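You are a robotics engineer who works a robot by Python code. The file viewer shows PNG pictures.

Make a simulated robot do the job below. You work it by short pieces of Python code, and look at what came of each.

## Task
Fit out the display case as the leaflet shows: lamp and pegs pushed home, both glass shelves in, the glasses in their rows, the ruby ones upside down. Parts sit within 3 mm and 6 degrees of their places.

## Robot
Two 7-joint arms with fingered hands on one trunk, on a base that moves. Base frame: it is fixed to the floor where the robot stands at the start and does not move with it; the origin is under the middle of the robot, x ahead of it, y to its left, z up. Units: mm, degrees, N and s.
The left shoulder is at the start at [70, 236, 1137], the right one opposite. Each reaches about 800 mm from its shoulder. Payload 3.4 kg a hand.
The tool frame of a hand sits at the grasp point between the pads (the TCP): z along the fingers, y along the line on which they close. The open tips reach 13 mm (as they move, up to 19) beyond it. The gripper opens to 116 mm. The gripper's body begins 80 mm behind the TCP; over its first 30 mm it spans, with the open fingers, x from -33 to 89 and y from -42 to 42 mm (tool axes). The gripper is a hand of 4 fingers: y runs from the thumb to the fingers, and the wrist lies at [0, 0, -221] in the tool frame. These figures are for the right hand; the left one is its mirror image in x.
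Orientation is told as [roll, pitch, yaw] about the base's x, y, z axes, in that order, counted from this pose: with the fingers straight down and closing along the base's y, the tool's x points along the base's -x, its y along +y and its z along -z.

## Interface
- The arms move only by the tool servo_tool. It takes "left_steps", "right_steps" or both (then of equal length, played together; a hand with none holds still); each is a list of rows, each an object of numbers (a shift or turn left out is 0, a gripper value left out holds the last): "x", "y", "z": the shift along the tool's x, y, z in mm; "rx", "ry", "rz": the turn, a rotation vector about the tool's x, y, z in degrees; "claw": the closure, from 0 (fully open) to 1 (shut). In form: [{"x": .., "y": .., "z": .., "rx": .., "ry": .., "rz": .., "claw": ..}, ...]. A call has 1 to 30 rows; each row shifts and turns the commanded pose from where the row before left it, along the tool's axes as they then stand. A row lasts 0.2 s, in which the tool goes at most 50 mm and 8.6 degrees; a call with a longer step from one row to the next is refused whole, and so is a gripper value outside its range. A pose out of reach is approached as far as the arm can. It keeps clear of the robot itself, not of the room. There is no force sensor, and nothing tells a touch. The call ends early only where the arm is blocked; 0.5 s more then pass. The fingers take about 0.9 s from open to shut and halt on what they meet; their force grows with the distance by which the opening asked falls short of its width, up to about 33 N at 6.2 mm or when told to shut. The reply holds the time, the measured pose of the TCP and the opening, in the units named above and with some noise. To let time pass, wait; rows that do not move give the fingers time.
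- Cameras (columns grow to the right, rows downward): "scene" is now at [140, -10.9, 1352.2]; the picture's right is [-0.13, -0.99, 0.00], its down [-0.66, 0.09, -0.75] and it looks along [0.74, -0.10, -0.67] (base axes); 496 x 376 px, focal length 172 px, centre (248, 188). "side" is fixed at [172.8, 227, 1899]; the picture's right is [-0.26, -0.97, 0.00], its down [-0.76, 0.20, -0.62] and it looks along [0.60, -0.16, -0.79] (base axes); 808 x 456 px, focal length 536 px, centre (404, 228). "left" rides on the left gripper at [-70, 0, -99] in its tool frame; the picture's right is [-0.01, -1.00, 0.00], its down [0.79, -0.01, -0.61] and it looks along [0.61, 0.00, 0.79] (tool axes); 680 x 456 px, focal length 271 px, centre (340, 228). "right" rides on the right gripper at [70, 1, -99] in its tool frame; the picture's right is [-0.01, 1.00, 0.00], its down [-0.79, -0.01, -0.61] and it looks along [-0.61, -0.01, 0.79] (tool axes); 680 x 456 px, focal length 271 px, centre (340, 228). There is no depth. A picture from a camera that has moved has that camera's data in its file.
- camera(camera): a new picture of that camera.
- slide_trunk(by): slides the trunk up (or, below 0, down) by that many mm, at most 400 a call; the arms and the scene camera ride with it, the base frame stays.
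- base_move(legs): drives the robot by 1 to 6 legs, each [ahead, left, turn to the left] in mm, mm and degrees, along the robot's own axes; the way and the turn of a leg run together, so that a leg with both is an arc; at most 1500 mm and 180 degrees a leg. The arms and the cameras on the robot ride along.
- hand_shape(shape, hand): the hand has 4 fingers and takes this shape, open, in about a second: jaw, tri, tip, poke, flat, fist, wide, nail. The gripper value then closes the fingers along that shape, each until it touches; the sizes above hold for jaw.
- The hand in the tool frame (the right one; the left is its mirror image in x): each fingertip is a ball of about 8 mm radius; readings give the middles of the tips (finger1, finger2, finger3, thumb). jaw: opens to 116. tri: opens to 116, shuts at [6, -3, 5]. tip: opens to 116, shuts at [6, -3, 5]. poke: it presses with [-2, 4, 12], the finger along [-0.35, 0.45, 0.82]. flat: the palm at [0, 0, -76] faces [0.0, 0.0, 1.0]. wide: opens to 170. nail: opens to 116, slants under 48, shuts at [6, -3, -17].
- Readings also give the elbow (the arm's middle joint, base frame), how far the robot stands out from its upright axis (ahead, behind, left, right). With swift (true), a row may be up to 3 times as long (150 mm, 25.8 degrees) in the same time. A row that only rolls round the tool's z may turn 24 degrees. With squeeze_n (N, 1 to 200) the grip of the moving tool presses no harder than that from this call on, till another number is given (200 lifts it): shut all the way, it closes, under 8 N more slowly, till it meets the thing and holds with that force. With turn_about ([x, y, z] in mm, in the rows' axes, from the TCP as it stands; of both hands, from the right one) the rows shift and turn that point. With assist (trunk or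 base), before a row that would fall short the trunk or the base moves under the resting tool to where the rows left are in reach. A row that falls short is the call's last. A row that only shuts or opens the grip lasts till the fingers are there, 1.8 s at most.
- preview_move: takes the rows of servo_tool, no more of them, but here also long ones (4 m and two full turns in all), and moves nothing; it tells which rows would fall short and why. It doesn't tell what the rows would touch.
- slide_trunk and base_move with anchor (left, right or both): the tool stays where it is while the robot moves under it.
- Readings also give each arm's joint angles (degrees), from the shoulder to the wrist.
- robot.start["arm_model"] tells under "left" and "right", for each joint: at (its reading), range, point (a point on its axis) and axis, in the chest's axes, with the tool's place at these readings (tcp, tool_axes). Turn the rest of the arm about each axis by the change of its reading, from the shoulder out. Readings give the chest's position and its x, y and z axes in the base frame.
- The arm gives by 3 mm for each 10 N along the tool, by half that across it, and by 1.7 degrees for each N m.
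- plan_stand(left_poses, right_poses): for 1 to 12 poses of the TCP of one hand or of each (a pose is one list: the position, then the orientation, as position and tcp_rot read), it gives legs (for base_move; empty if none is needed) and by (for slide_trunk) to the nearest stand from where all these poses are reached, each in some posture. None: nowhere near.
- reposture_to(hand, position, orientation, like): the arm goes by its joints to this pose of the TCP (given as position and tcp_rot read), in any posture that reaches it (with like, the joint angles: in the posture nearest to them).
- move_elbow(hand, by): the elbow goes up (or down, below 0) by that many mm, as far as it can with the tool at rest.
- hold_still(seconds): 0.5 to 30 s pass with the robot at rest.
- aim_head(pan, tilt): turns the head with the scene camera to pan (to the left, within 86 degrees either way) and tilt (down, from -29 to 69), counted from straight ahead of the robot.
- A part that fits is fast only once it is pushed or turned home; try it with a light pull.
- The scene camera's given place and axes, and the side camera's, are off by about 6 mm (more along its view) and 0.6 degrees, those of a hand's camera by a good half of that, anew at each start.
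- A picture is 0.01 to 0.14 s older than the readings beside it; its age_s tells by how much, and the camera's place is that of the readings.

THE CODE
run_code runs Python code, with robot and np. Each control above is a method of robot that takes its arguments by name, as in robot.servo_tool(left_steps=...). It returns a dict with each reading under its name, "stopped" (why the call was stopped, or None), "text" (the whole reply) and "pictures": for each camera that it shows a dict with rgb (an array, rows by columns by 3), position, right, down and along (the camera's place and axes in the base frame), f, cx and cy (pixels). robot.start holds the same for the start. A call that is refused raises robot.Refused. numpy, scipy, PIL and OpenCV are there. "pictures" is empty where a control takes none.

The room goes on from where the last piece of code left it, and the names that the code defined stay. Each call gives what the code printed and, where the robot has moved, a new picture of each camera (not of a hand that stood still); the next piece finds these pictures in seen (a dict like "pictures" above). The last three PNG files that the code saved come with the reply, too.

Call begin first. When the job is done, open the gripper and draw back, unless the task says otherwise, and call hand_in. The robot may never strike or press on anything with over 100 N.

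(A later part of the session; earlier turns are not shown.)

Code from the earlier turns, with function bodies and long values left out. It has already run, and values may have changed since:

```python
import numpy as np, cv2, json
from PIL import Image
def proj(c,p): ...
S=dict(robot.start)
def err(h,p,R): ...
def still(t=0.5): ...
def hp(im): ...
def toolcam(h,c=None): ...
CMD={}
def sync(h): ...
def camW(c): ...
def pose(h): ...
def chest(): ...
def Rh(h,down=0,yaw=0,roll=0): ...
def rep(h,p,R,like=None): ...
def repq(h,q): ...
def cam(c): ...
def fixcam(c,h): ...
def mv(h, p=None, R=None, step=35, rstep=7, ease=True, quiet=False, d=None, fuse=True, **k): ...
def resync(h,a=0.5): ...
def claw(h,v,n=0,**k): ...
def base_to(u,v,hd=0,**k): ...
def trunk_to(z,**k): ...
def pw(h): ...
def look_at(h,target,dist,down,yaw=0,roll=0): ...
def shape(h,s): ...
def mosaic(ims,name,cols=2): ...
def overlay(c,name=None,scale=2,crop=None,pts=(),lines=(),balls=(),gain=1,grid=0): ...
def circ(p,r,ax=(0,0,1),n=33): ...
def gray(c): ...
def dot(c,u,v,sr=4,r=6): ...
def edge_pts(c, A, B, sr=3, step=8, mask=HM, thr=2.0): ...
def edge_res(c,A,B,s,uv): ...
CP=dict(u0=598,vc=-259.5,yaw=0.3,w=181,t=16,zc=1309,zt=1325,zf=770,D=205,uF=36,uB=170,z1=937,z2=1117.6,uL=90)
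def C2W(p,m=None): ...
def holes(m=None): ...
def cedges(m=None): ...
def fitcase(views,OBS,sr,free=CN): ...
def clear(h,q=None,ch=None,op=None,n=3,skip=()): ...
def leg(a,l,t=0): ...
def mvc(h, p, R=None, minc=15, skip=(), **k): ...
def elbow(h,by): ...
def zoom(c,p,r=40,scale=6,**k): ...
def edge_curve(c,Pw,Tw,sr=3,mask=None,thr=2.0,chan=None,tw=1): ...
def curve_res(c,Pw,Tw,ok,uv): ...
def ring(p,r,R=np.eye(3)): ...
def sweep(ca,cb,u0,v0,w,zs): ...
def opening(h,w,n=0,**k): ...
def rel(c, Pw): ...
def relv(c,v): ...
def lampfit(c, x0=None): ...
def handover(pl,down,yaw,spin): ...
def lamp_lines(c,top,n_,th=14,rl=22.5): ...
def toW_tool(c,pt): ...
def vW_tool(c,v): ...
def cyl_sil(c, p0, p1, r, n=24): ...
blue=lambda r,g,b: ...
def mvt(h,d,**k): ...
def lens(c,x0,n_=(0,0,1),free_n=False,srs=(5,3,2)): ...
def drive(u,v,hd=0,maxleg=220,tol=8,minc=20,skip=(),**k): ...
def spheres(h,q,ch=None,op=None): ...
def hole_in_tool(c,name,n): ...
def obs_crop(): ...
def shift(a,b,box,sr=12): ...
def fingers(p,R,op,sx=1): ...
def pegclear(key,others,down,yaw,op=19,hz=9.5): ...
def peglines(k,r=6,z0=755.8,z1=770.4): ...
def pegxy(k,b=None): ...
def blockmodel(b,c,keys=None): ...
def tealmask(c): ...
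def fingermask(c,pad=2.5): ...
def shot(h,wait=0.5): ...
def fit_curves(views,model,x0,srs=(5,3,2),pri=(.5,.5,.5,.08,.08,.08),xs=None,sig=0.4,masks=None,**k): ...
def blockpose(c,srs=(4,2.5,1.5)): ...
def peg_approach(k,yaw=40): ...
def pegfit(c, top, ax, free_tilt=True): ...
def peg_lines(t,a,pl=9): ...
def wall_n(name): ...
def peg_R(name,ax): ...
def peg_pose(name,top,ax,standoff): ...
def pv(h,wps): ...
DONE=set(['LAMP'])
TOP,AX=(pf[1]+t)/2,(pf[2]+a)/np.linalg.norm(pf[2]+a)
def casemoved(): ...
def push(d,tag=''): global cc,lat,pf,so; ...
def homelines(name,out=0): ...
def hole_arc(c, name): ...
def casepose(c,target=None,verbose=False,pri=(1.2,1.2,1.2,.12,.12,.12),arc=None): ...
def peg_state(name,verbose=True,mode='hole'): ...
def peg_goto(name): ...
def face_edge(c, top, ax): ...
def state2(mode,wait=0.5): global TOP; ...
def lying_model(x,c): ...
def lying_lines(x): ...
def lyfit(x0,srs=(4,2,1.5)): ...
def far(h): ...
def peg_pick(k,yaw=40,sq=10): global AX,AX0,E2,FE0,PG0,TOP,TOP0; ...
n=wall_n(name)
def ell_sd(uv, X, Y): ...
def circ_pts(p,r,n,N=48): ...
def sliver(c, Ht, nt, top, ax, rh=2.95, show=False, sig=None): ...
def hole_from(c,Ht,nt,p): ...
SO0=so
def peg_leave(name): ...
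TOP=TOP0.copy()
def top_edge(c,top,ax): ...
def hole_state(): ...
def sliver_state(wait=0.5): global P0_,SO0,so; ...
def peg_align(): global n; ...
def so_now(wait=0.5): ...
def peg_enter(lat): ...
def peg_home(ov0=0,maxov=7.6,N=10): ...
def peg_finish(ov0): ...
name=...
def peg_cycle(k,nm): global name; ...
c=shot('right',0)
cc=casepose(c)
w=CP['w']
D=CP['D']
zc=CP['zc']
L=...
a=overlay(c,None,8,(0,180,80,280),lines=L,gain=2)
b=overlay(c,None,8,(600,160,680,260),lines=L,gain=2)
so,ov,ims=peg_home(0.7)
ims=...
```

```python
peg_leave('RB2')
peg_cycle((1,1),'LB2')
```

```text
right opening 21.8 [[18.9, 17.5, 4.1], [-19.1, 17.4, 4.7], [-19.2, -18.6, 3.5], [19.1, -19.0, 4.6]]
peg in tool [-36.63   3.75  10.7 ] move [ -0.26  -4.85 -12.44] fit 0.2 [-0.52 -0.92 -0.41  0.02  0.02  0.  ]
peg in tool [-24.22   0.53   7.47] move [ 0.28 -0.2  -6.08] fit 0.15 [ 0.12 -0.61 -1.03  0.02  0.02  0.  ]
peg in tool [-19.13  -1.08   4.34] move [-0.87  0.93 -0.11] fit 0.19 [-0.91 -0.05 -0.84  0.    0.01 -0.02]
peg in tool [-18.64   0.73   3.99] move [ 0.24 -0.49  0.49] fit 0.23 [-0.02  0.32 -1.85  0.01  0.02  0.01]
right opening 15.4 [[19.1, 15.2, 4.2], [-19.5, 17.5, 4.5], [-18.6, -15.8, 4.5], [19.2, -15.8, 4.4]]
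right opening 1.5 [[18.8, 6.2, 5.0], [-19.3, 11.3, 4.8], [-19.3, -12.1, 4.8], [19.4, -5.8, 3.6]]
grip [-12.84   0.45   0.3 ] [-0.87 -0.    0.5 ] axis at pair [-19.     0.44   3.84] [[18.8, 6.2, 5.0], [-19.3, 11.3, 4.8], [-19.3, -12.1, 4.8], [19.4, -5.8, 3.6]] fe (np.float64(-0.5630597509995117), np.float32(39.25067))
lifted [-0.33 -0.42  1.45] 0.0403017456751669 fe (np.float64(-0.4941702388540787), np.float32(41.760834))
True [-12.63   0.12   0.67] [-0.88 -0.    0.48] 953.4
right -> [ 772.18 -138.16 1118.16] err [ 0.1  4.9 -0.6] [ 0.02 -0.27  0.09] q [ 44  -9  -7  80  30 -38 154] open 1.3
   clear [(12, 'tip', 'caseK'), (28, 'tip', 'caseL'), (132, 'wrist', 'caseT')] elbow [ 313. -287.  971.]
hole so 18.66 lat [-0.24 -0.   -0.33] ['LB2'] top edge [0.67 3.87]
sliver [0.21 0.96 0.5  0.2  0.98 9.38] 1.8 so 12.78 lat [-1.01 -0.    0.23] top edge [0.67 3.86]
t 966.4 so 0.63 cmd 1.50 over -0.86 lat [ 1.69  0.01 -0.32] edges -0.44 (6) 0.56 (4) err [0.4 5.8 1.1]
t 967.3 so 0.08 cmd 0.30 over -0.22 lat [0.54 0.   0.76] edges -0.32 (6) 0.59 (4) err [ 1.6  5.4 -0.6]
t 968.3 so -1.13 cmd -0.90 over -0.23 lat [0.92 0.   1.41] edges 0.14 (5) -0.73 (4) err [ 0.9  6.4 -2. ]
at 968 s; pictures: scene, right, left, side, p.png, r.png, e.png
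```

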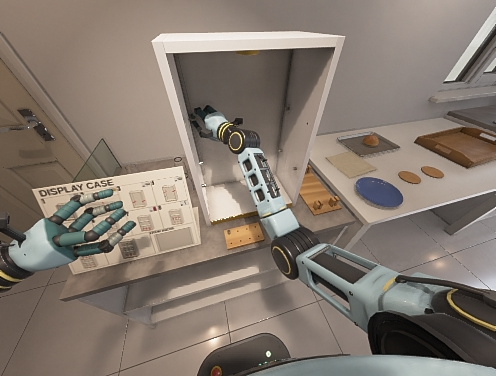

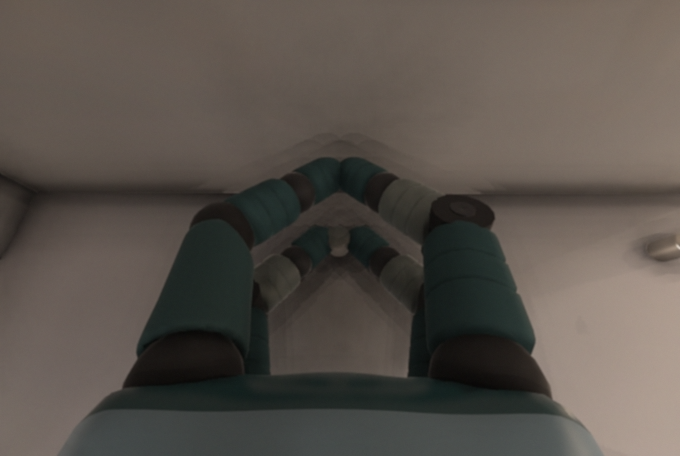

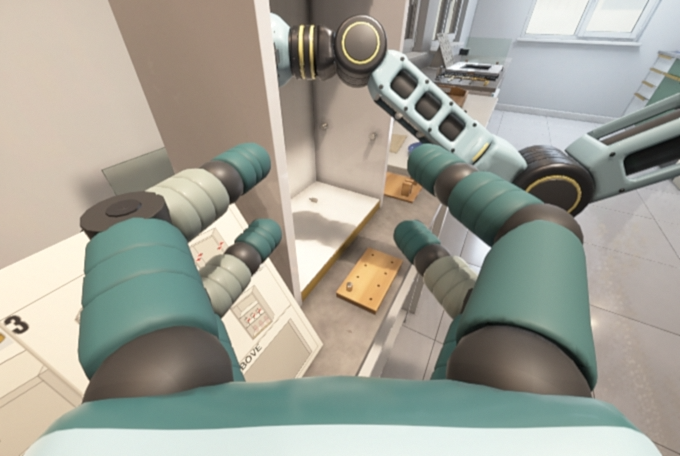

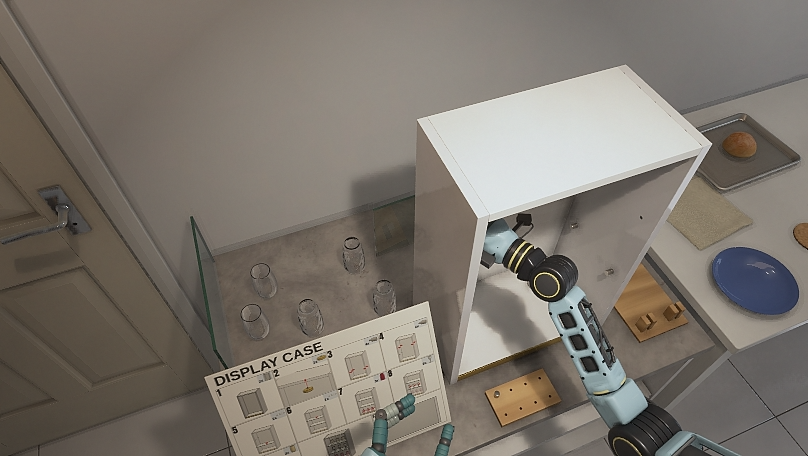

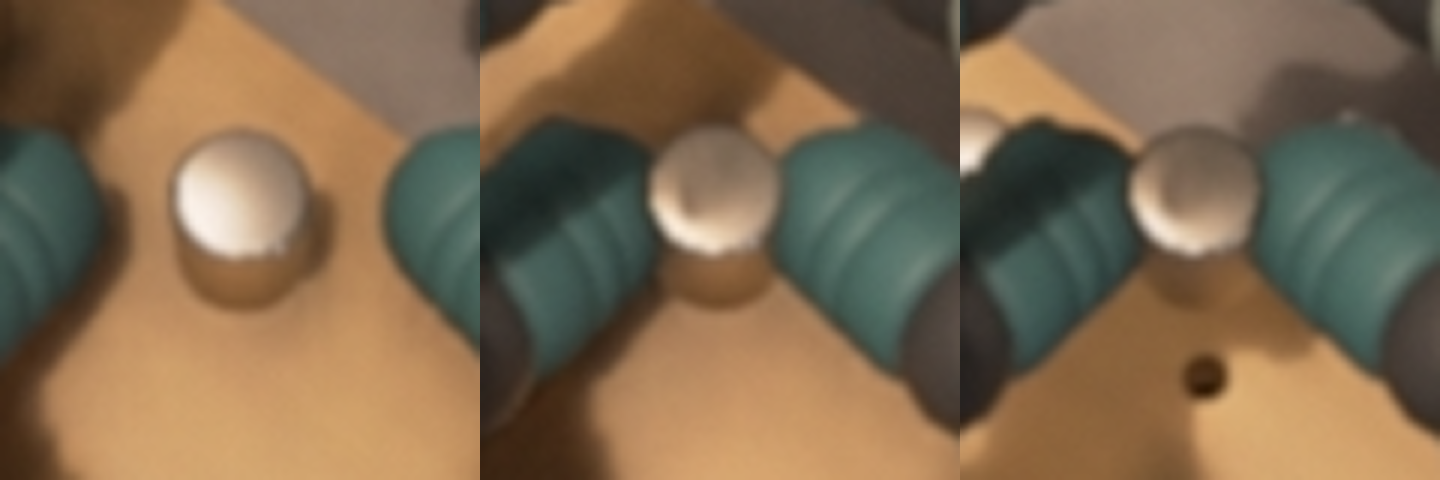

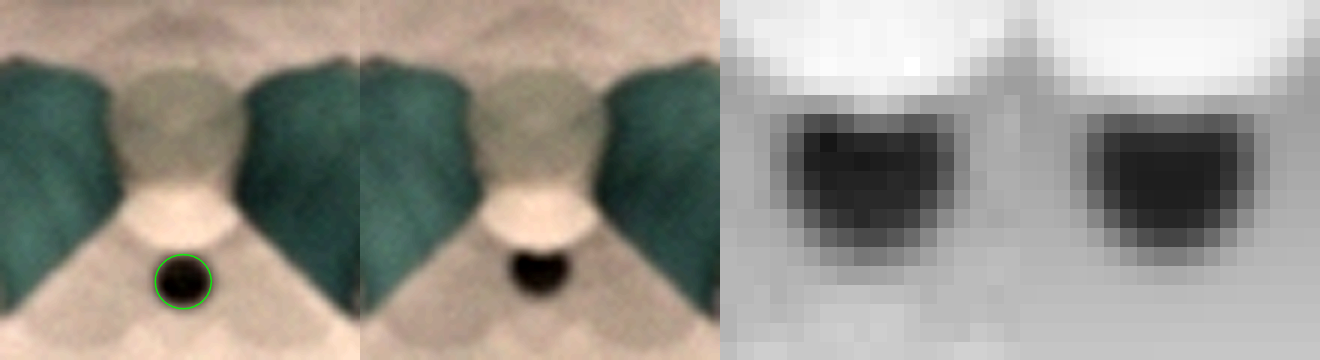

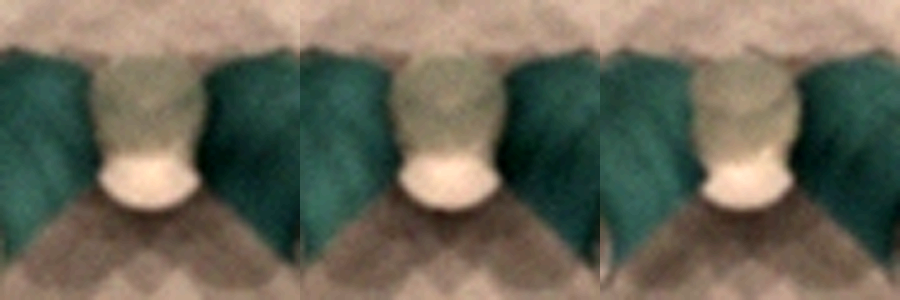

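```python
ims=[ov_ for ov_ in [overlay(shot('right',0),None,7,(310,215,370,275),gain=2,lines=[[toW_tool(shot('right',0),p) for p in L] for L in []])]]
mv('right',d=[0.7,0,0.5],quiet=True);cc,so,ov,e=so_now(0.5);ims.append(overlay(cc,None,7,(310,215,370,275),gain=2))
mv('right',d=n*1.0,step=0.5,ease=False,quiet=True);cc,so,ov,e=so_now(0.5);ims.append(overlay(cc,None,7,(310,215,370,275),gain=2))
mv('right',d=n*1.0,step=0.5,ease=False,quiet=True);cc,so,ov,e=so_now(0.5);ims.append(overlay(cc,None,7,(310,215,370,275),gain=2))
Image.fromarray(np.hstack(ims)).save('e.png')
c=shot('right',0)
L=[list(np.linspace(C2W((D,w,CP['zf'])),C2W((D,w,zc)),40)),list(np.linspace(C2W((0,w,zc)),C2W((D,w,zc)),40)),list(np.linspace(C2W((D,w,zc)),C2W((D,-w,zc)),40))]+homelines('LB1')
a=overlay(c,None,6,(0,160,80,260),lines=L,gain=2);b=overlay(c,None,6,(600,180,680,280),lines=L,gain=2)
Image.fromarray(np.hstack([a,b])).save('r.png')
```

```text
t 969.1 so -1.42 cmd -0.90 over -0.52 lat [0.68 0.   1.33] edges -0.11 (5) -0.76 (4) err [ 0.5  6.6 -2.4]
t 970.4 so -2.32 cmd -1.90 over -0.42 lat [0.66 0.   0.34] edges -0.30 (6) -0.76 (3) err [ 0.5  5.4 -1.2]
t 971.6 so -1.68 cmd -2.90 over 1.22 lat [ 0.28  0.   -0.33] edges -0.51 (7) -0.96 (2) err [0.2 4.  0.2]
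at 972 s; pictures: scene, left, side, e.png, r.png
```

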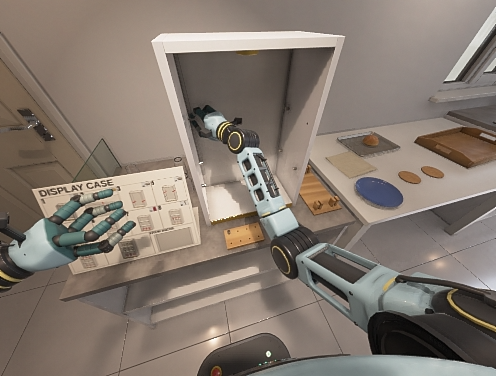

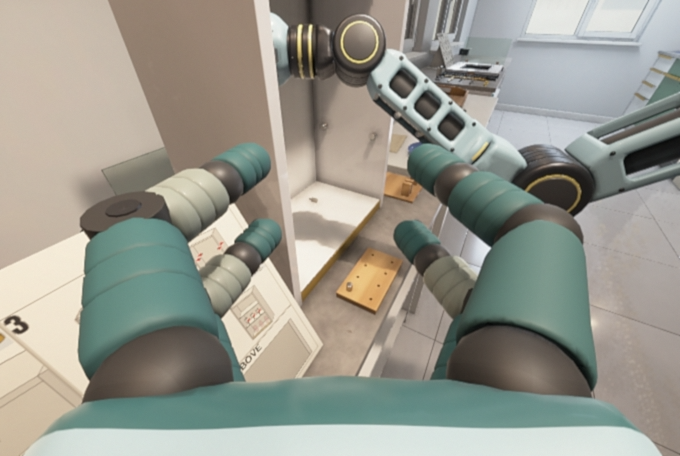

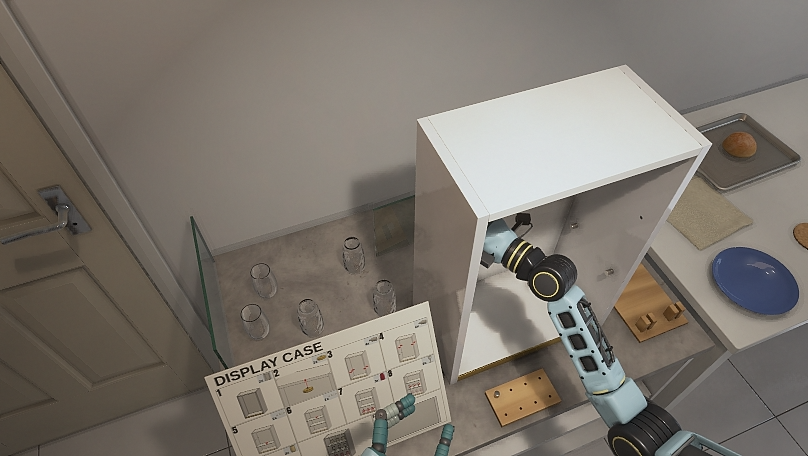

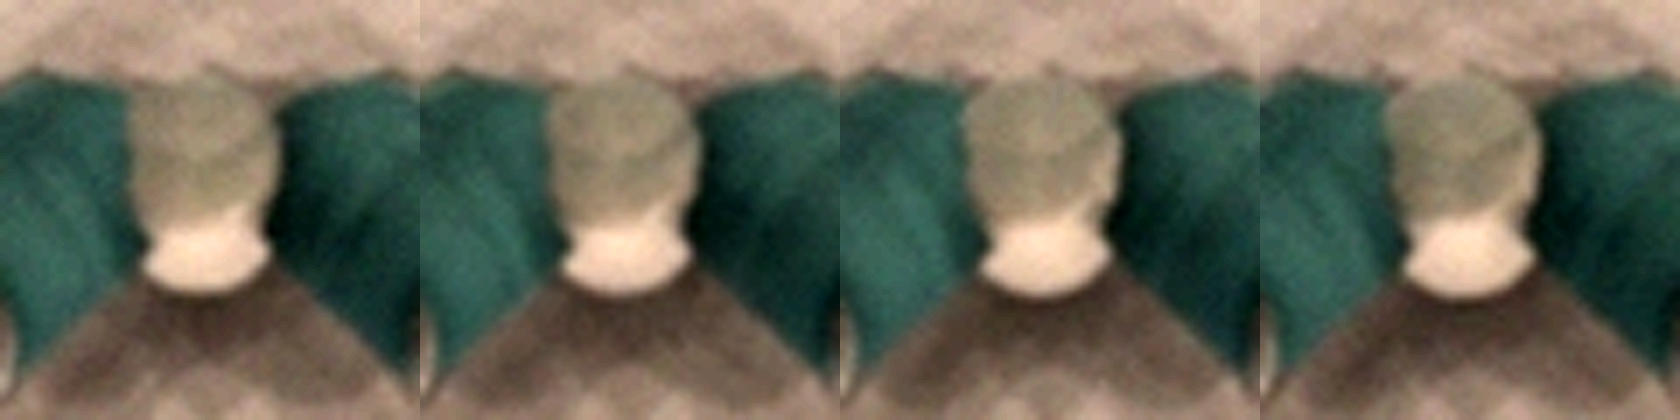

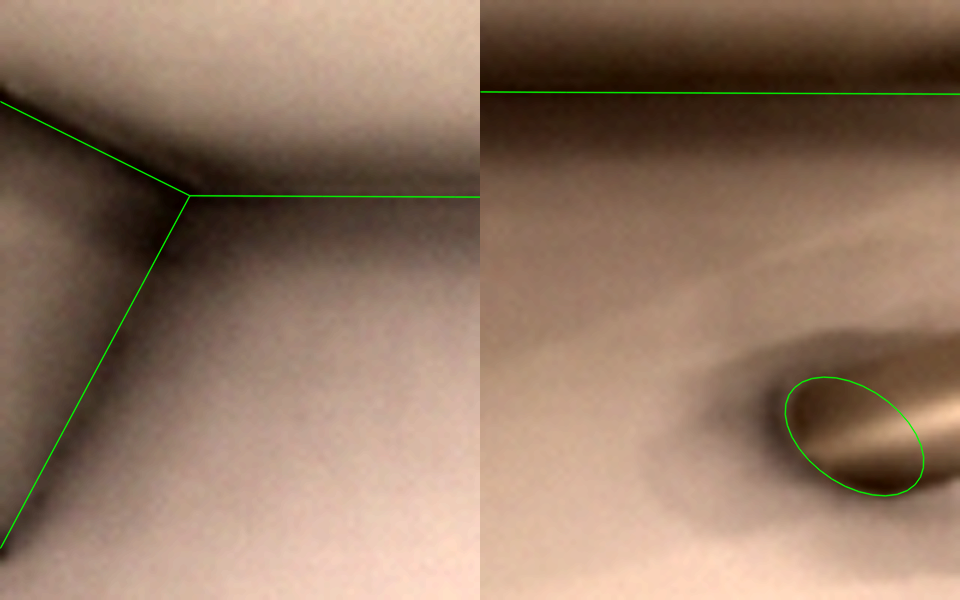

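```python
mv('right',d=-n*5,step=1.2,quiet=True,ease=False);cA=shot('right');print(err('right',*CMD['right']))
mv('right',d=-n*17,step=4,quiet=True);cB,so,lat=hole_state()
ims=[overlay(k,None,8,(310,215,370,275),gain=2) for k in(cA,cB)]
tc=toolcam('right',cB);ims.append(overlay(tc,None,8,(310,215,370,275),gain=2,lines=peg_lines(TOP,AX)))
lat,p,im=sliver_state(0)
Image.fromarray(np.hstack(ims)).save('e.png');print(S['right_fingertips'])
```

```text
(array([0.7, 7. , 0.9]), array([ 0.02, -0.27,  0.09]))
hole so 19.29 lat [ 0.13 -0.   -0.53] ['LB2'] top edge [0.84 3.76]
sliver [ 0.99  1.22 -0.44  0.84  1.01 11.83] 2.1 so 19.02 lat [ 0.09 -0.   -0.78] top edge [0.66 3.35]
[[18.8, 6.2, 5.0], [-19.2, 10.0, 3.7], [-19.6, -10.8, 4.4], [19.4, -5.8, 3.6]]
at 976 s; pictures: scene, right, left, side, e.png
```

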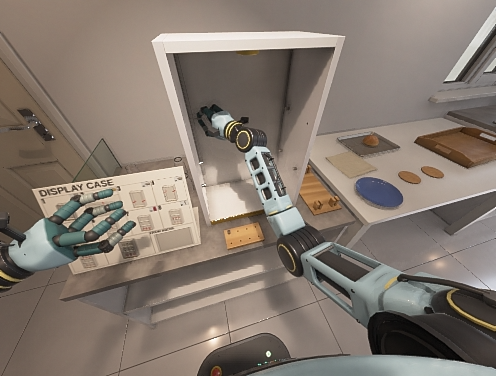

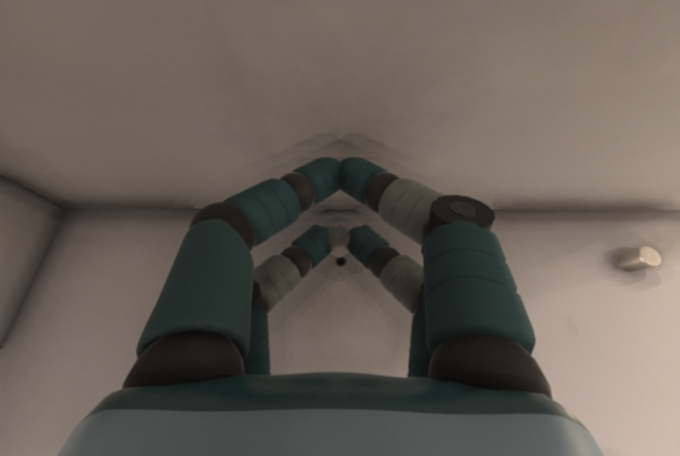

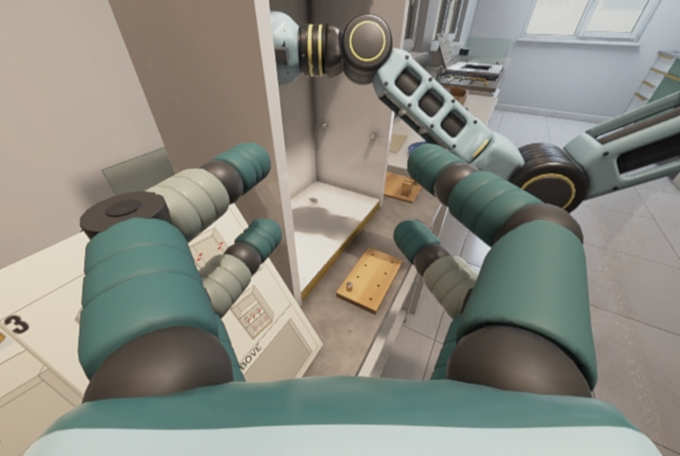

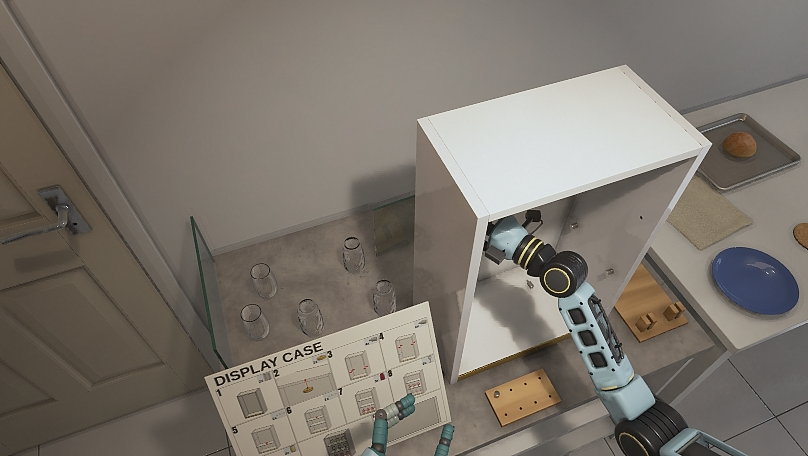

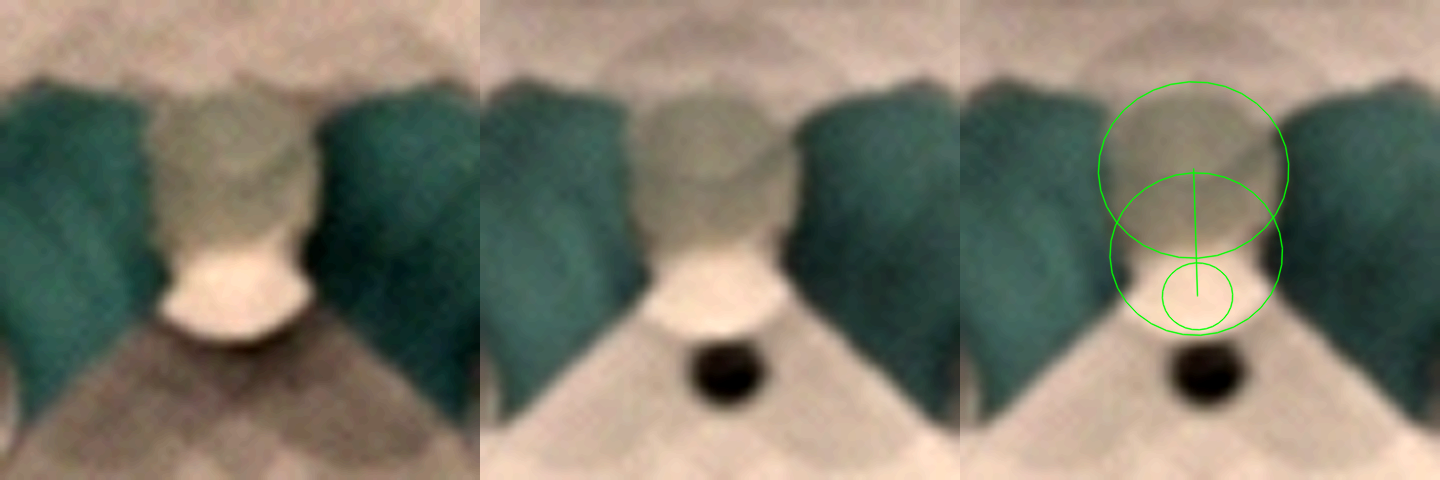

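```python
mv('right',d=np.array([0.1,0,-0.6])+n*(SO0-12.5),step=3,quiet=True)
lat,p,im=sliver_state();ims=im[:1]
mv('right',d=lat*0.6+n*(SO0-1.0),step=2.5,quiet=True)
def pegbase_x(c,ref):
    s=shift(ref,c,(640,230,676,268),5);return s
cc,so,ov0,e0=so_now();ref=cc;ims.append(overlay(cc,None,6,(310,215,370,275),gain=2))
for i in range(3):
    mv('right',d=n*1.2,step=0.6,quiet=True,ease=False)
    cc,so,ov,e=so_now(0);ims.append(overlay(cc,None,6,(310,215,370,275),gain=2));print('   corner/peg shifts',shift(ref,cc,(25,170,70,225),7),shift(ref,cc,(630,228,668,268),8))
Image.fromarray(np.hstack(ims)).save('e.png');print(S['right_fingertips'])
```

```text
sliver [ 0.82  1.47 -0.47  0.77  0.96  9.07] 3.7 so 13.10 lat [-0.43 -0.    0.54] top edge [0.78 2.85]
t 979.9 so 0.79 cmd 1.00 over -0.21 lat [1.31 0.01 0.86] edges -0.39 (6) -0.46 (2) err [ 0.   5.2 -2.1]
t 980.7 so -0.84 cmd -0.20 over -0.64 lat [0.51 0.   0.89] edges 0.03 (6) -0.61 (2) err [ 0.7  6.3 -1.3]
   corner/peg shifts (array([-2.5, -0.5]), 1.0) (array([ 2.75, -0.25]), 1.0)
t 981.5 so -2.68 cmd -1.40 over -1.28 lat [1.48 0.01 0.39] edges 0.01 (4) -0.75 (3) err [-0.5  5.2 -0.9]
   corner/peg shifts (array([-4., -2.]), 1.0) (array([ 4.75, -1.25]), 0.99)
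t 982.2 so -1.80 cmd -2.60 over 0.80 lat [0.91 0.   0.57] edges -0.16 (5) -0.92 (3) err [ 1.   4.  -0.6]
   corner/peg shifts (array([-5.5 , -2.25]), 1.0) (array([ 6.5, -1. ]), 0.99)
[[18.8, 6.2, 5.0], [-19.2, 10.0, 3.7], [-19.6, -10.8, 4.4], [19.4, -5.8, 3.6]]
at 982 s; pictures: scene, right, left, side, e.png
```

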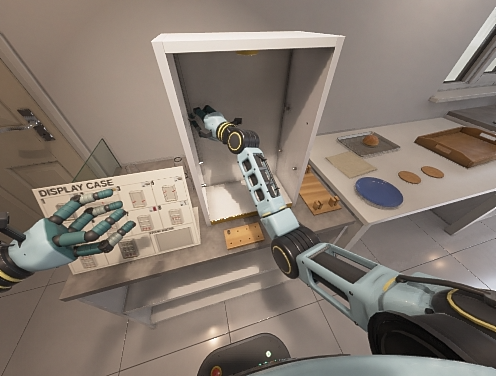

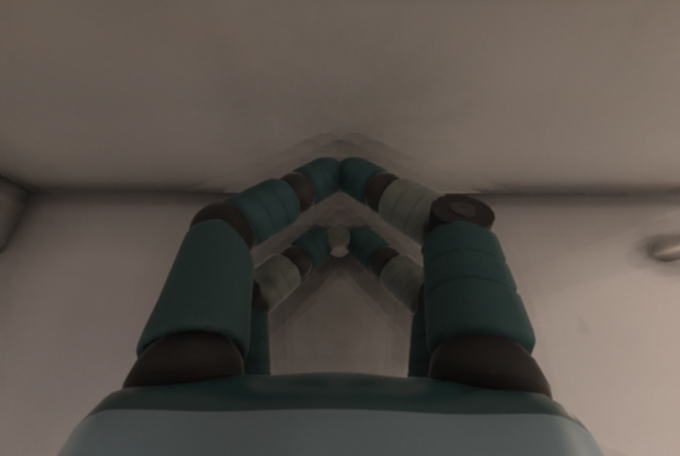

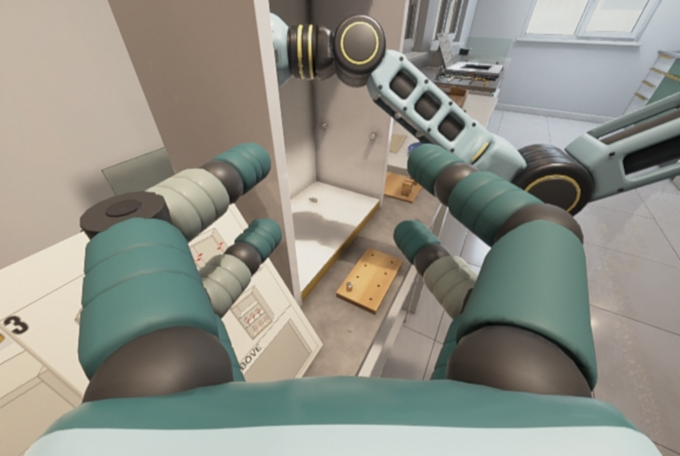

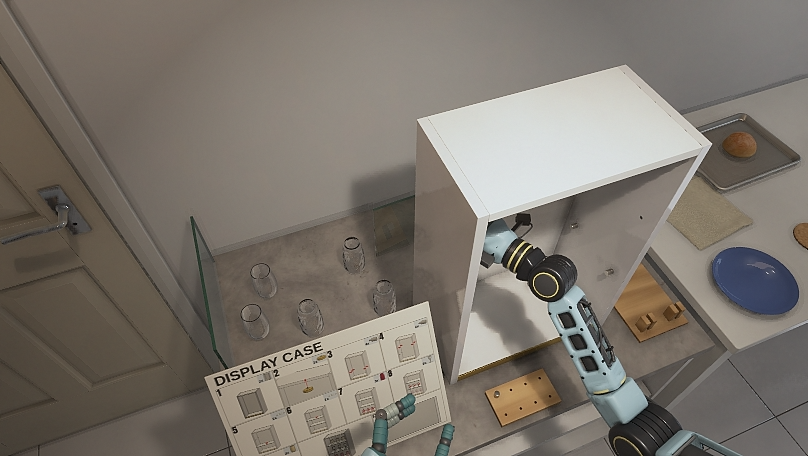

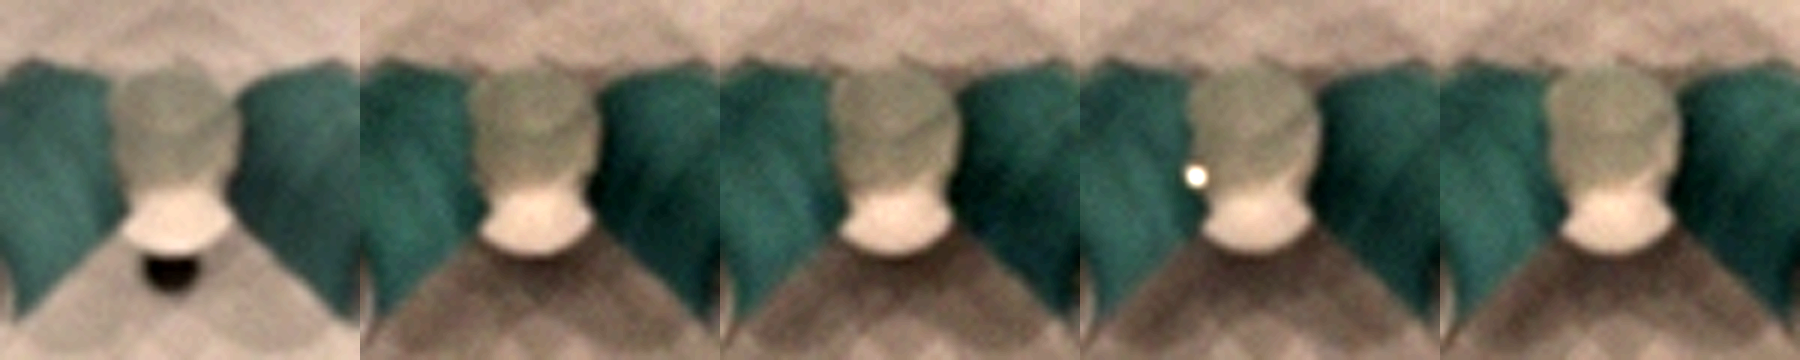

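```python
def adv(cc):
    a=shift(ref2,cc,(22,170,65,225),14)[0];b=shift(ref2,cc,(632,228,664,268),14)[0];return round((b[0]-a[0])/4.15,2),a,b
ref2=cc;ims=[]
mv('right',d=[0.5,0,0.2],quiet=True)
for i in range(2):
    mv('right',d=n*1.1,step=0.6,quiet=True,ease=False)
    cc,so,ov,e=so_now(0);ims.append(overlay(cc,None,6,(310,215,370,275),gain=2));print('   advance',adv(cc))
Image.fromarray(np.hstack(ims)).save('e.png');print(S['right_fingertips'])
```

```text
t 983.2 so -2.28 cmd -3.70 over 1.42 lat [0.63 0.   0.62] edges -0.51 (6) -1.00 (2) err [ 0.8  3.3 -0.8]
   advance (np.float64(0.48), array([-1.,  0.]), array([1., 0.]))
t 983.9 so -3.86 cmd -4.80 over 0.94 lat [0.64 0.   0.7 ] edges -0.45 (6) -0.69 (3) err [-0.7  3.5 -1.8]
   advance (np.float64(1.27), array([-2.5 , -0.75]), array([ 2.75, -0.5 ]))
[[18.8, 6.2, 5.0], [-19.2, 10.0, 3.7], [-19.6, -10.8, 4.4], [19.4, -5.8, 3.6]]
at 984 s; pictures: scene, left, side, e.png
```

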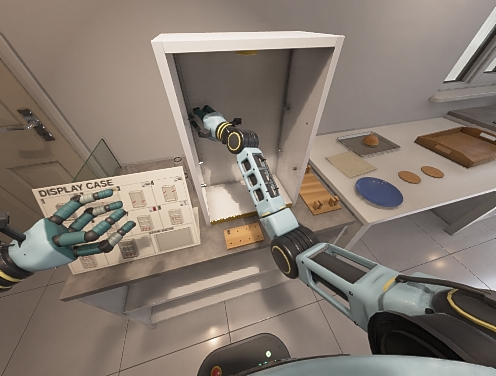

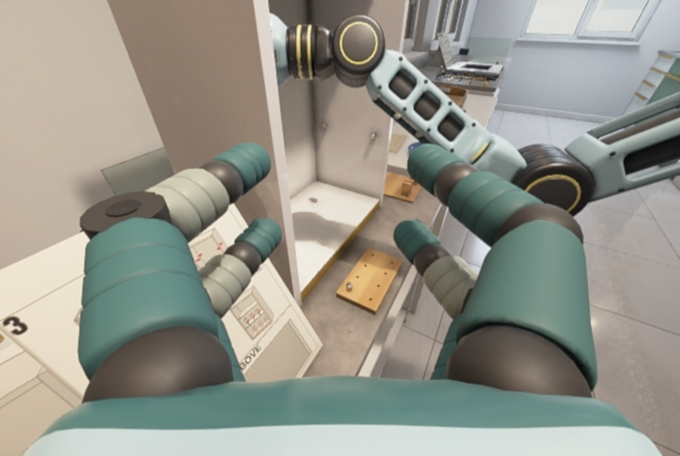

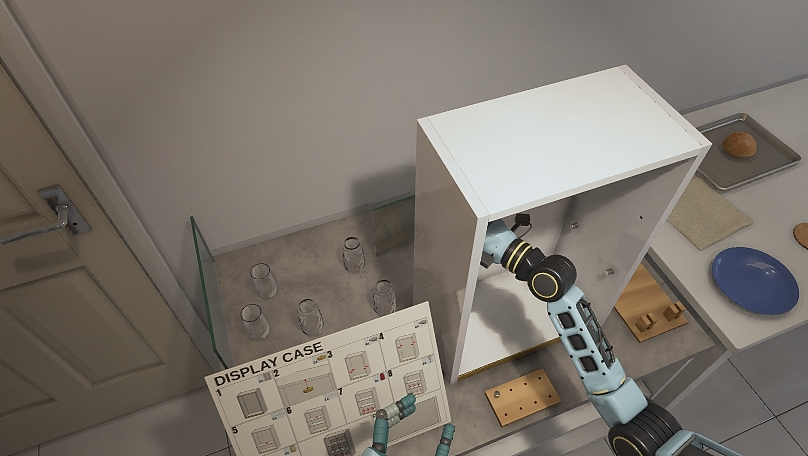

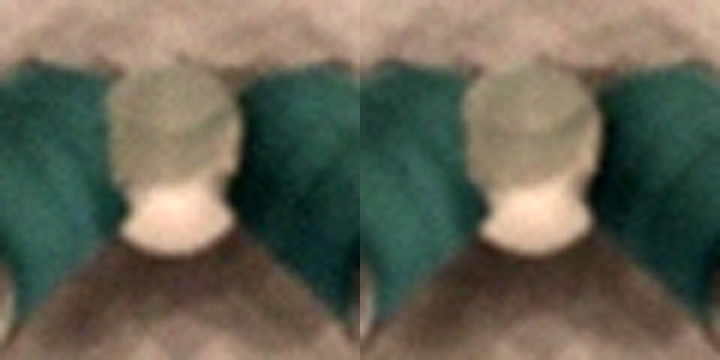

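```python
claw('right',1,squeeze_n=25);ims=[];prev_=1.27
for i in range(8):
    mv('right',d=n*1.5,step=0.75,quiet=True,ease=False)
    cc,so,ov,e=so_now(0);ims.append(overlay(cc,None,4,(315,220,365,270),gain=2))
    a=shift(ref2,cc,(22,170,65,225),20)[0];ad=-a[0]/2.0;print('   real so',round(-1.9-ad,2),a)
    if ad-prev_>2.2 or ov>8:break
    prev_=ad
Image.fromarray(np.hstack(ims)).save('e.png');print(S['right_fingertips'])
```

```text
right opening 2.4 [[18.8, 5.3, 3.7], [-19.2, 10.0, 3.7], [-18.3, -9.6, 4.2], [19.6, -4.4, 3.2]]
t 985.4 so -4.84 cmd -6.30 over 1.46 lat [0.44 0.   0.62] edges -0.20 (6) 0.83 (1) err [-0.4  3.4 -1.8]
   real so -4.28 [-4.75 -0.75]
t 985.9 so -5.26 cmd -7.80 over 2.54 lat [0.62 0.   0.62] edges -0.34 (5) 0.71 (2) err [-0.5  2.3 -1.8]
   real so -4.53 [-5.25 -1.25]
t 986.5 so -5.58 cmd -9.30 over 3.72 lat [0.35 0.   0.38] edges -0.16 (5) 0.07 (1) err [ 0.3  2.  -0.9]
   real so -5.03 [-6.25 -2.  ]
t 987.2 so -6.66 cmd -10.80 over 4.14 lat [-0.5 -0.   0.4] edges 0.01 (5) 0.55 (1) err [ 1.4  1.1 -1.5]
   real so -5.78 [-7.75 -3.5 ]
t 988.0 so -9.31 cmd -12.30 over 2.98 lat [1.12 0.01 1.22] edges -0.36 (4) -1.86 (1) err [-0.3  2.1 -1.5]
   real so -9.02 [-14.25  -6.25]
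[[18.8, 5.3, 3.7], [-19.2, 10.0, 3.7], [-19.5, -8.5, 4.2], [19.6, -4.4, 3.2]]
at 988 s; pictures: scene, right, left, side, e.png
```

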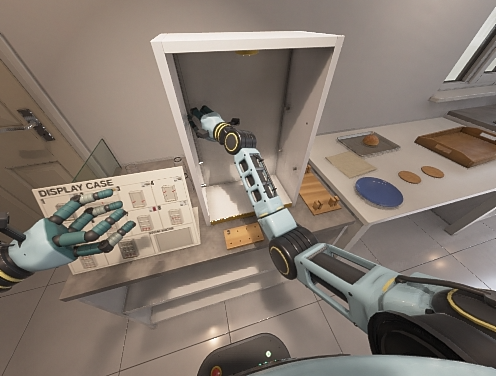

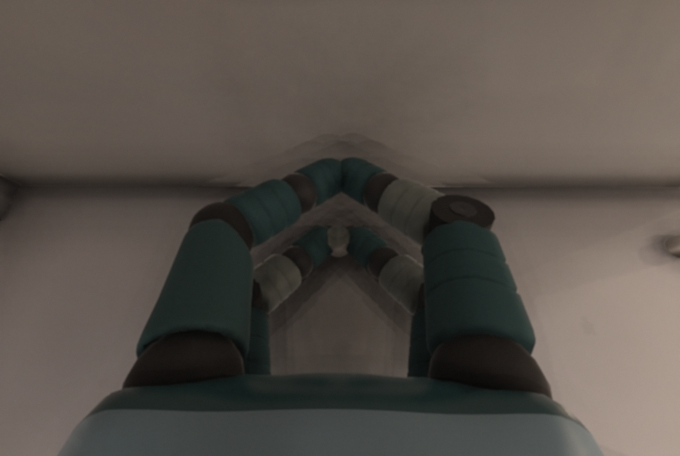

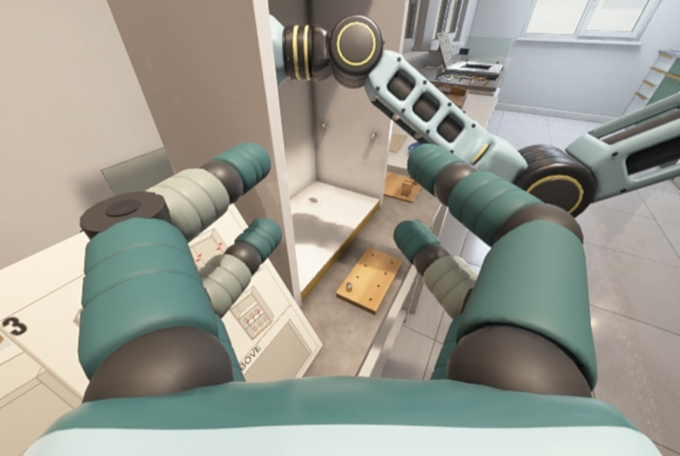

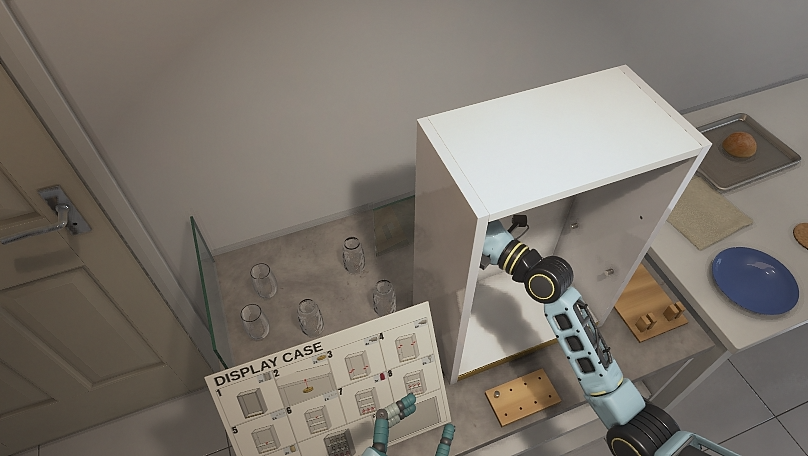

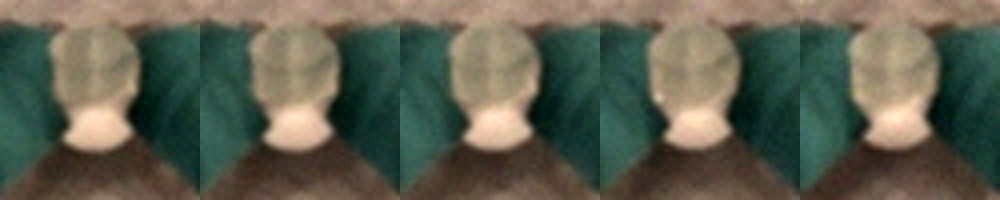

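```python
ref3=cc
def rs(tag):
    cc,so,ov,e=so_now(0.3);a=shift(ref3,cc,(12,165,50,215),8)[0];print('   ',tag,'real so',round(-9.02+a[0]/2.0,2),a);return -9.02+a[0]/2.0
mv('right',d=n*1.8,step=0.6,quiet=True,ease=False);s1=rs('pushed')
mv('right',d=-n*5,step=1.5,quiet=True,ease=False);s2=rs('relaxed')
mv('right',d=-n*2.5,step=1,quiet=True,ease=False);s3=rs('pulled')
mv('right',d=n*2.2,step=1,quiet=True,ease=False)
if s3-s2<0.8:
    opening('right',26)
    mv('right',d=-n*22,step=6,quiet=True);DONE.add(name)
    mv('right',d=[-45,0,0]-n*25,step=15,quiet=True)
    c=shot('right');cc=casepose(c);u=proj(cc,holes()[name]);print(casemoved())
    Image.fromarray(np.hstack([overlay(cc,None,6,(u[0]-35,u[1]-40,u[0]+35,u[1]+30),gain=2,lines=L) for L in(homelines(name),())])).save('r.png')
```

```text
Traceback (most recent call last):
  File "code106", line 31, in so_now
    c=shot('right',wait);was=name in DONE;DONE.add(name)
  File "code69", line 27, in shot
    c=_shot(h,wait)
  File "code23", line 30, in shot
    if wait: still(wait)
             ~~~~~^^^^^^
  File "code16", line 2, in still
    def still(t=0.5): return upd(robot.hold_still(seconds=t))
                                 ~~~~~~~~~~~~~~~~^^^^^^^^^^^
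Refused: 0.3 is not a number from 0.5 to 30
at 989 s; pictures: scene, left, side
```

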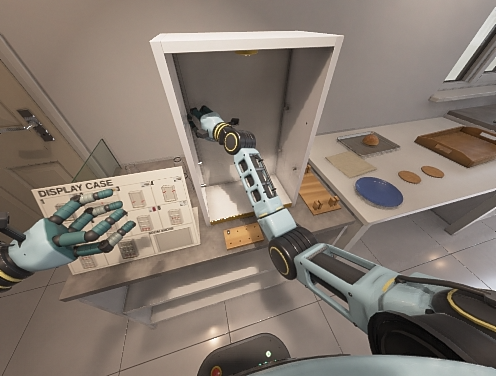

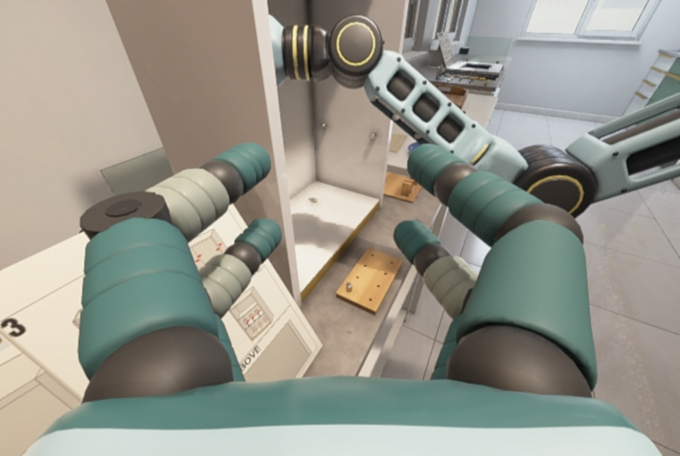

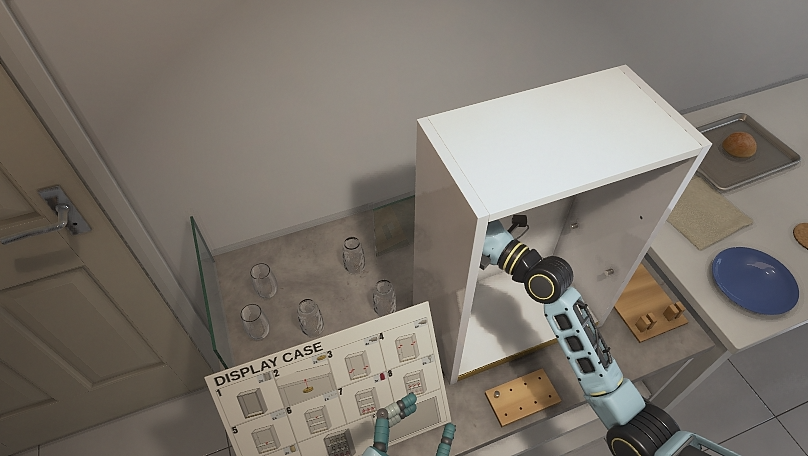

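```python
def rs(tag,w=0.5):
    cc,so,ov,e=so_now(w);a=shift(ref3,cc,(12,165,50,215),8)[0];print('   ',tag,'real so',round(-9.02+a[0]/2.0,2),a);return -9.02+a[0]/2.0
s1=rs('pushed',0)
mv('right',d=-n*5,step=1.5,quiet=True,ease=False);s2=rs('relaxed')
mv('right',d=-n*2.5,step=1,quiet=True,ease=False);s3=rs('pulled')
mv('right',d=n*2.2,step=1,quiet=True,ease=False)
if s3-s2<0.8:
    opening('right',26)
    mv('right',d=-n*22,step=6,quiet=True);DONE.add(name)
    mv('right',d=[-45,0,0]-n*25,step=15,quiet=True)
    c=shot('right');cc=casepose(c);u=proj(cc,holes()[name]);print(casemoved())
    Image.fromarray(np.hstack([overlay(cc,None,6,(u[0]-35,u[1]-40,u[0]+35,u[1]+30),gain=2,lines=L) for L in(homelines(name),())])).save('r.png')
```

```text
t 988.9 so -9.38 cmd -14.10 over 4.72 lat [1.04 0.01 1.19] edges -0.09 (4) -1.70 (1) err [-0.3  0.4 -1.5]
    pushed real so -8.77 [0.5  0.25]
t 990.5 so -10.13 cmd -9.10 over -1.03 lat [0.47 0.   0.71] edges 0.12 (5) 0.55 (2) err [-0.1  5.2 -1.3]
    relaxed real so -9.4 [-0.75  0.25]
t 991.6 so -9.85 cmd -6.60 over -3.26 lat [0.64 0.   0.64] edges -0.02 (7) 0.45 (2) err [-0.2  7.4 -1.1]
    pulled real so -9.02 [0.   0.25]
right opening 27.0 [[18.5, 20.6, 5.6], [-19.0, 20.7, 3.3], [-18.9, -21.9, 5.1], [19.4, -20.6, 4.5]]
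[[0.0, 0.0], [0.0, 0.0], [0.0, 0.0], [0.0, 0.0]]
at 997 s; pictures: scene, right, left, side, r.png
```

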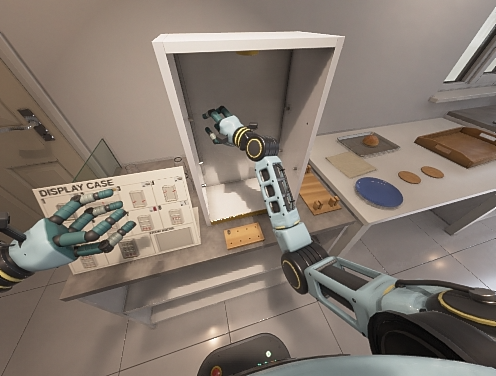

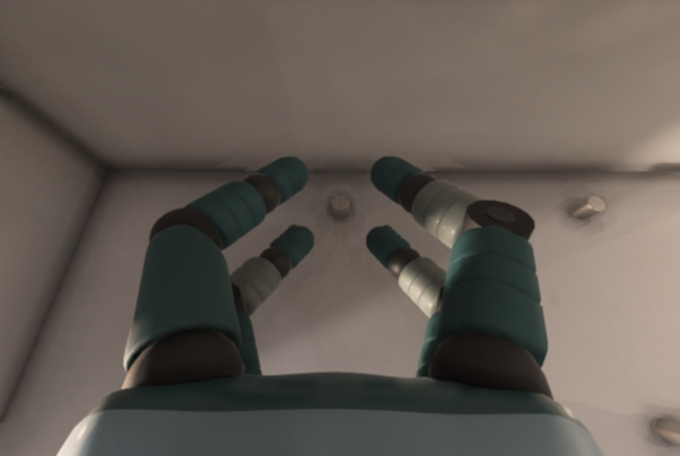

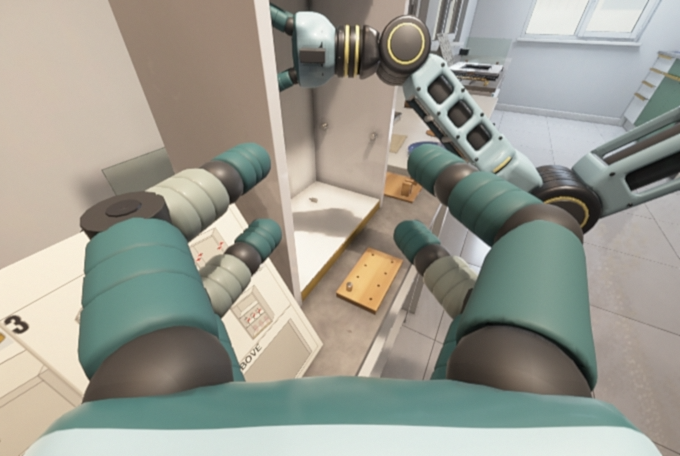

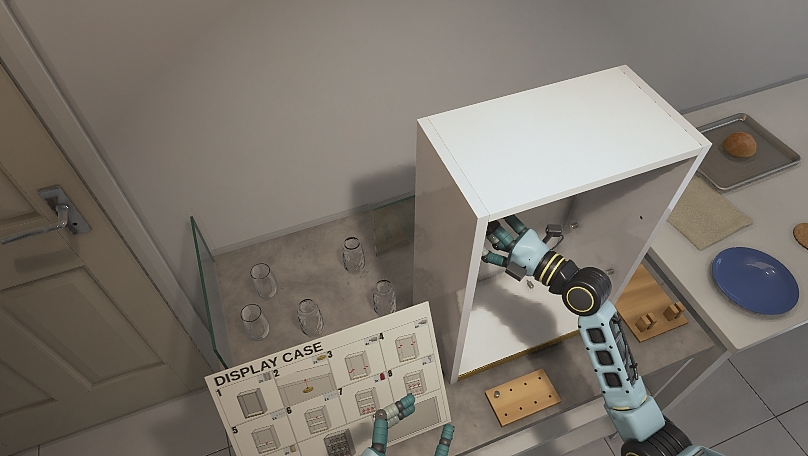

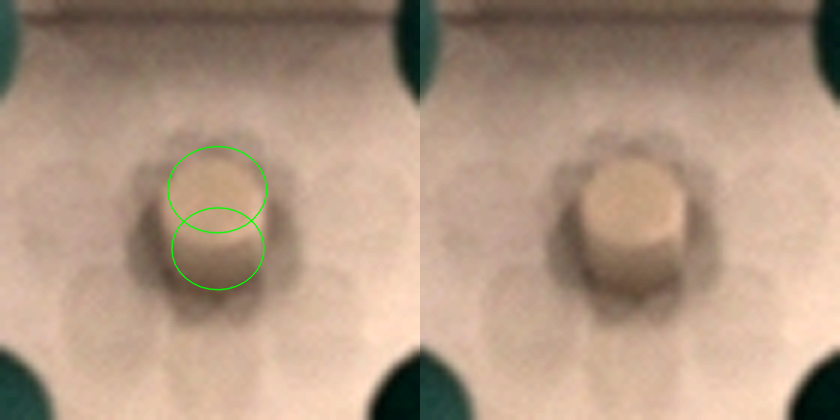

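```python
peg_leave('LB2');still(0.5);sync('right');HZ=10.4
peg_cycle((1,0),'RF2')
```

```text
right opening 23.1 [[18.6, 18.7, 5.5], [-19.3, 18.6, 3.8], [-18.6, -19.4, 4.4], [19.2, -19.4, 4.7]]
peg in tool [-33.11   0.73  14.57] move [  1.71   0.75 -11.33] fit 0.25 [-0.4   0.62 -2.14 -0.01  0.01  0.01]
peg in tool [-24.2   -0.15   7.64] move [-0.04  0.43 -6.15] fit 0.22 [-0.29 -0.63 -0.56  0.01  0.02  0.01]
peg in tool [-18.     0.07   3.68] move [-0.15  0.05  1.2 ] fit 0.2 [-0.58 -0.19  0.28  0.01  0.01  0.  ]
peg in tool [-18.91   0.09   4.69] move [ 0.19  0.3  -0.09] fit 0.16 [-0.12  0.42  0.07  0.01  0.01  0.  ]
right opening 15.3 [[19.0, 15.2, 3.9], [-19.0, 16.4, 5.4], [-19.4, -15.7, 4.8], [20.0, -14.6, 4.4]]
right opening 2.1 [[18.9, 5.9, 4.5], [-19.1, 10.9, 4.6], [-18.3, -11.1, 4.7], [19.0, -4.4, 2.3]]
grip [-15.85   0.17   2.89] [-0.87 -0.01  0.5 ] axis at pair [-19.     0.15   4.72] [[18.9, 5.9, 4.5], [-19.1, 10.9, 4.6], [-18.3, -11.1, 4.7], [19.0, -4.4, 2.3]] fe (np.float64(-0.49298611993918406), np.float32(41.476593))
lifted [ 0.24 -0.7   2.37] 0.05878492108233435 fe (np.float64(-0.5117491683939581), np.float32(49.79828))
True [-15.5    0.41   3.5 ] [-0.89 -0.01  0.46] 1021.7
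right -> [ 637.4  -376.8  1117.53] err [-0.9 -1.8 -2.1] [-0.13  0.02 -0.16] q [ 32  30 -30 120 -32 -80  54] open 2.0
   clear [(36, 'tip', 'caseR'), (148, 'finger', 'caseT'), (150, 'tip', 'caseK')] elbow [ 253. -460.  953.]
hole so 23.66 lat [1.87 0.01 2.53] ['RF2'] top edge [ 0.56 31.33]
hole so 25.20 lat [ 0.24  0.   -0.45] ['RF2'] top edge [ 0.56 36.11]
sliver [ 2.93  0.08 -0.07  0.66  1.02  8.61] 5.5 so 10.77 lat [-0.59 -0.   -0.45] top edge [ 0.57 30.67]
t 1035.8 so 2.93 cmd 1.50 over 1.43 lat [0.95 0.01 0.13] edges -0.20 (15) 0.55 (30) err [-2.4 -1.6 -2.2]
t 1036.6 so 1.88 cmd 0.30 over 1.58 lat [ 0.73  0.01 -0.34] edges -0.17 (14) 0.55 (28) err [-1.6 -1.5 -2.1]
t 1037.0 so 1.73 cmd -0.90 over 2.63 lat [ 0.49  0.   -0.44] edges -0.16 (14) 0.56 (28) err [-1.5 -0.5 -2. ]
t 1037.6 so 0.13 cmd -2.10 over 2.23 lat [ 0.65  0.01 -1.64] edges -0.19 (15) 0.55 (29) err [-2.4 -1.3 -0.7]
t 1038.3 so -1.34 cmd -3.30 over 1.96 lat [ 0.01  0.   -2.24] edges -0.15 (15) 0.60 (28) err [-1.9 -0.5  0. ]
t 1038.8 so -2.27 cmd -4.50 over 2.23 lat [ 0.12  0.   -1.26] edges -0.10 (13) 0.56 (27) err [-0.9 -1.4 -0.5]
at 1039 s; pictures: scene, right, left, side, p.png, r.png, e.png
```

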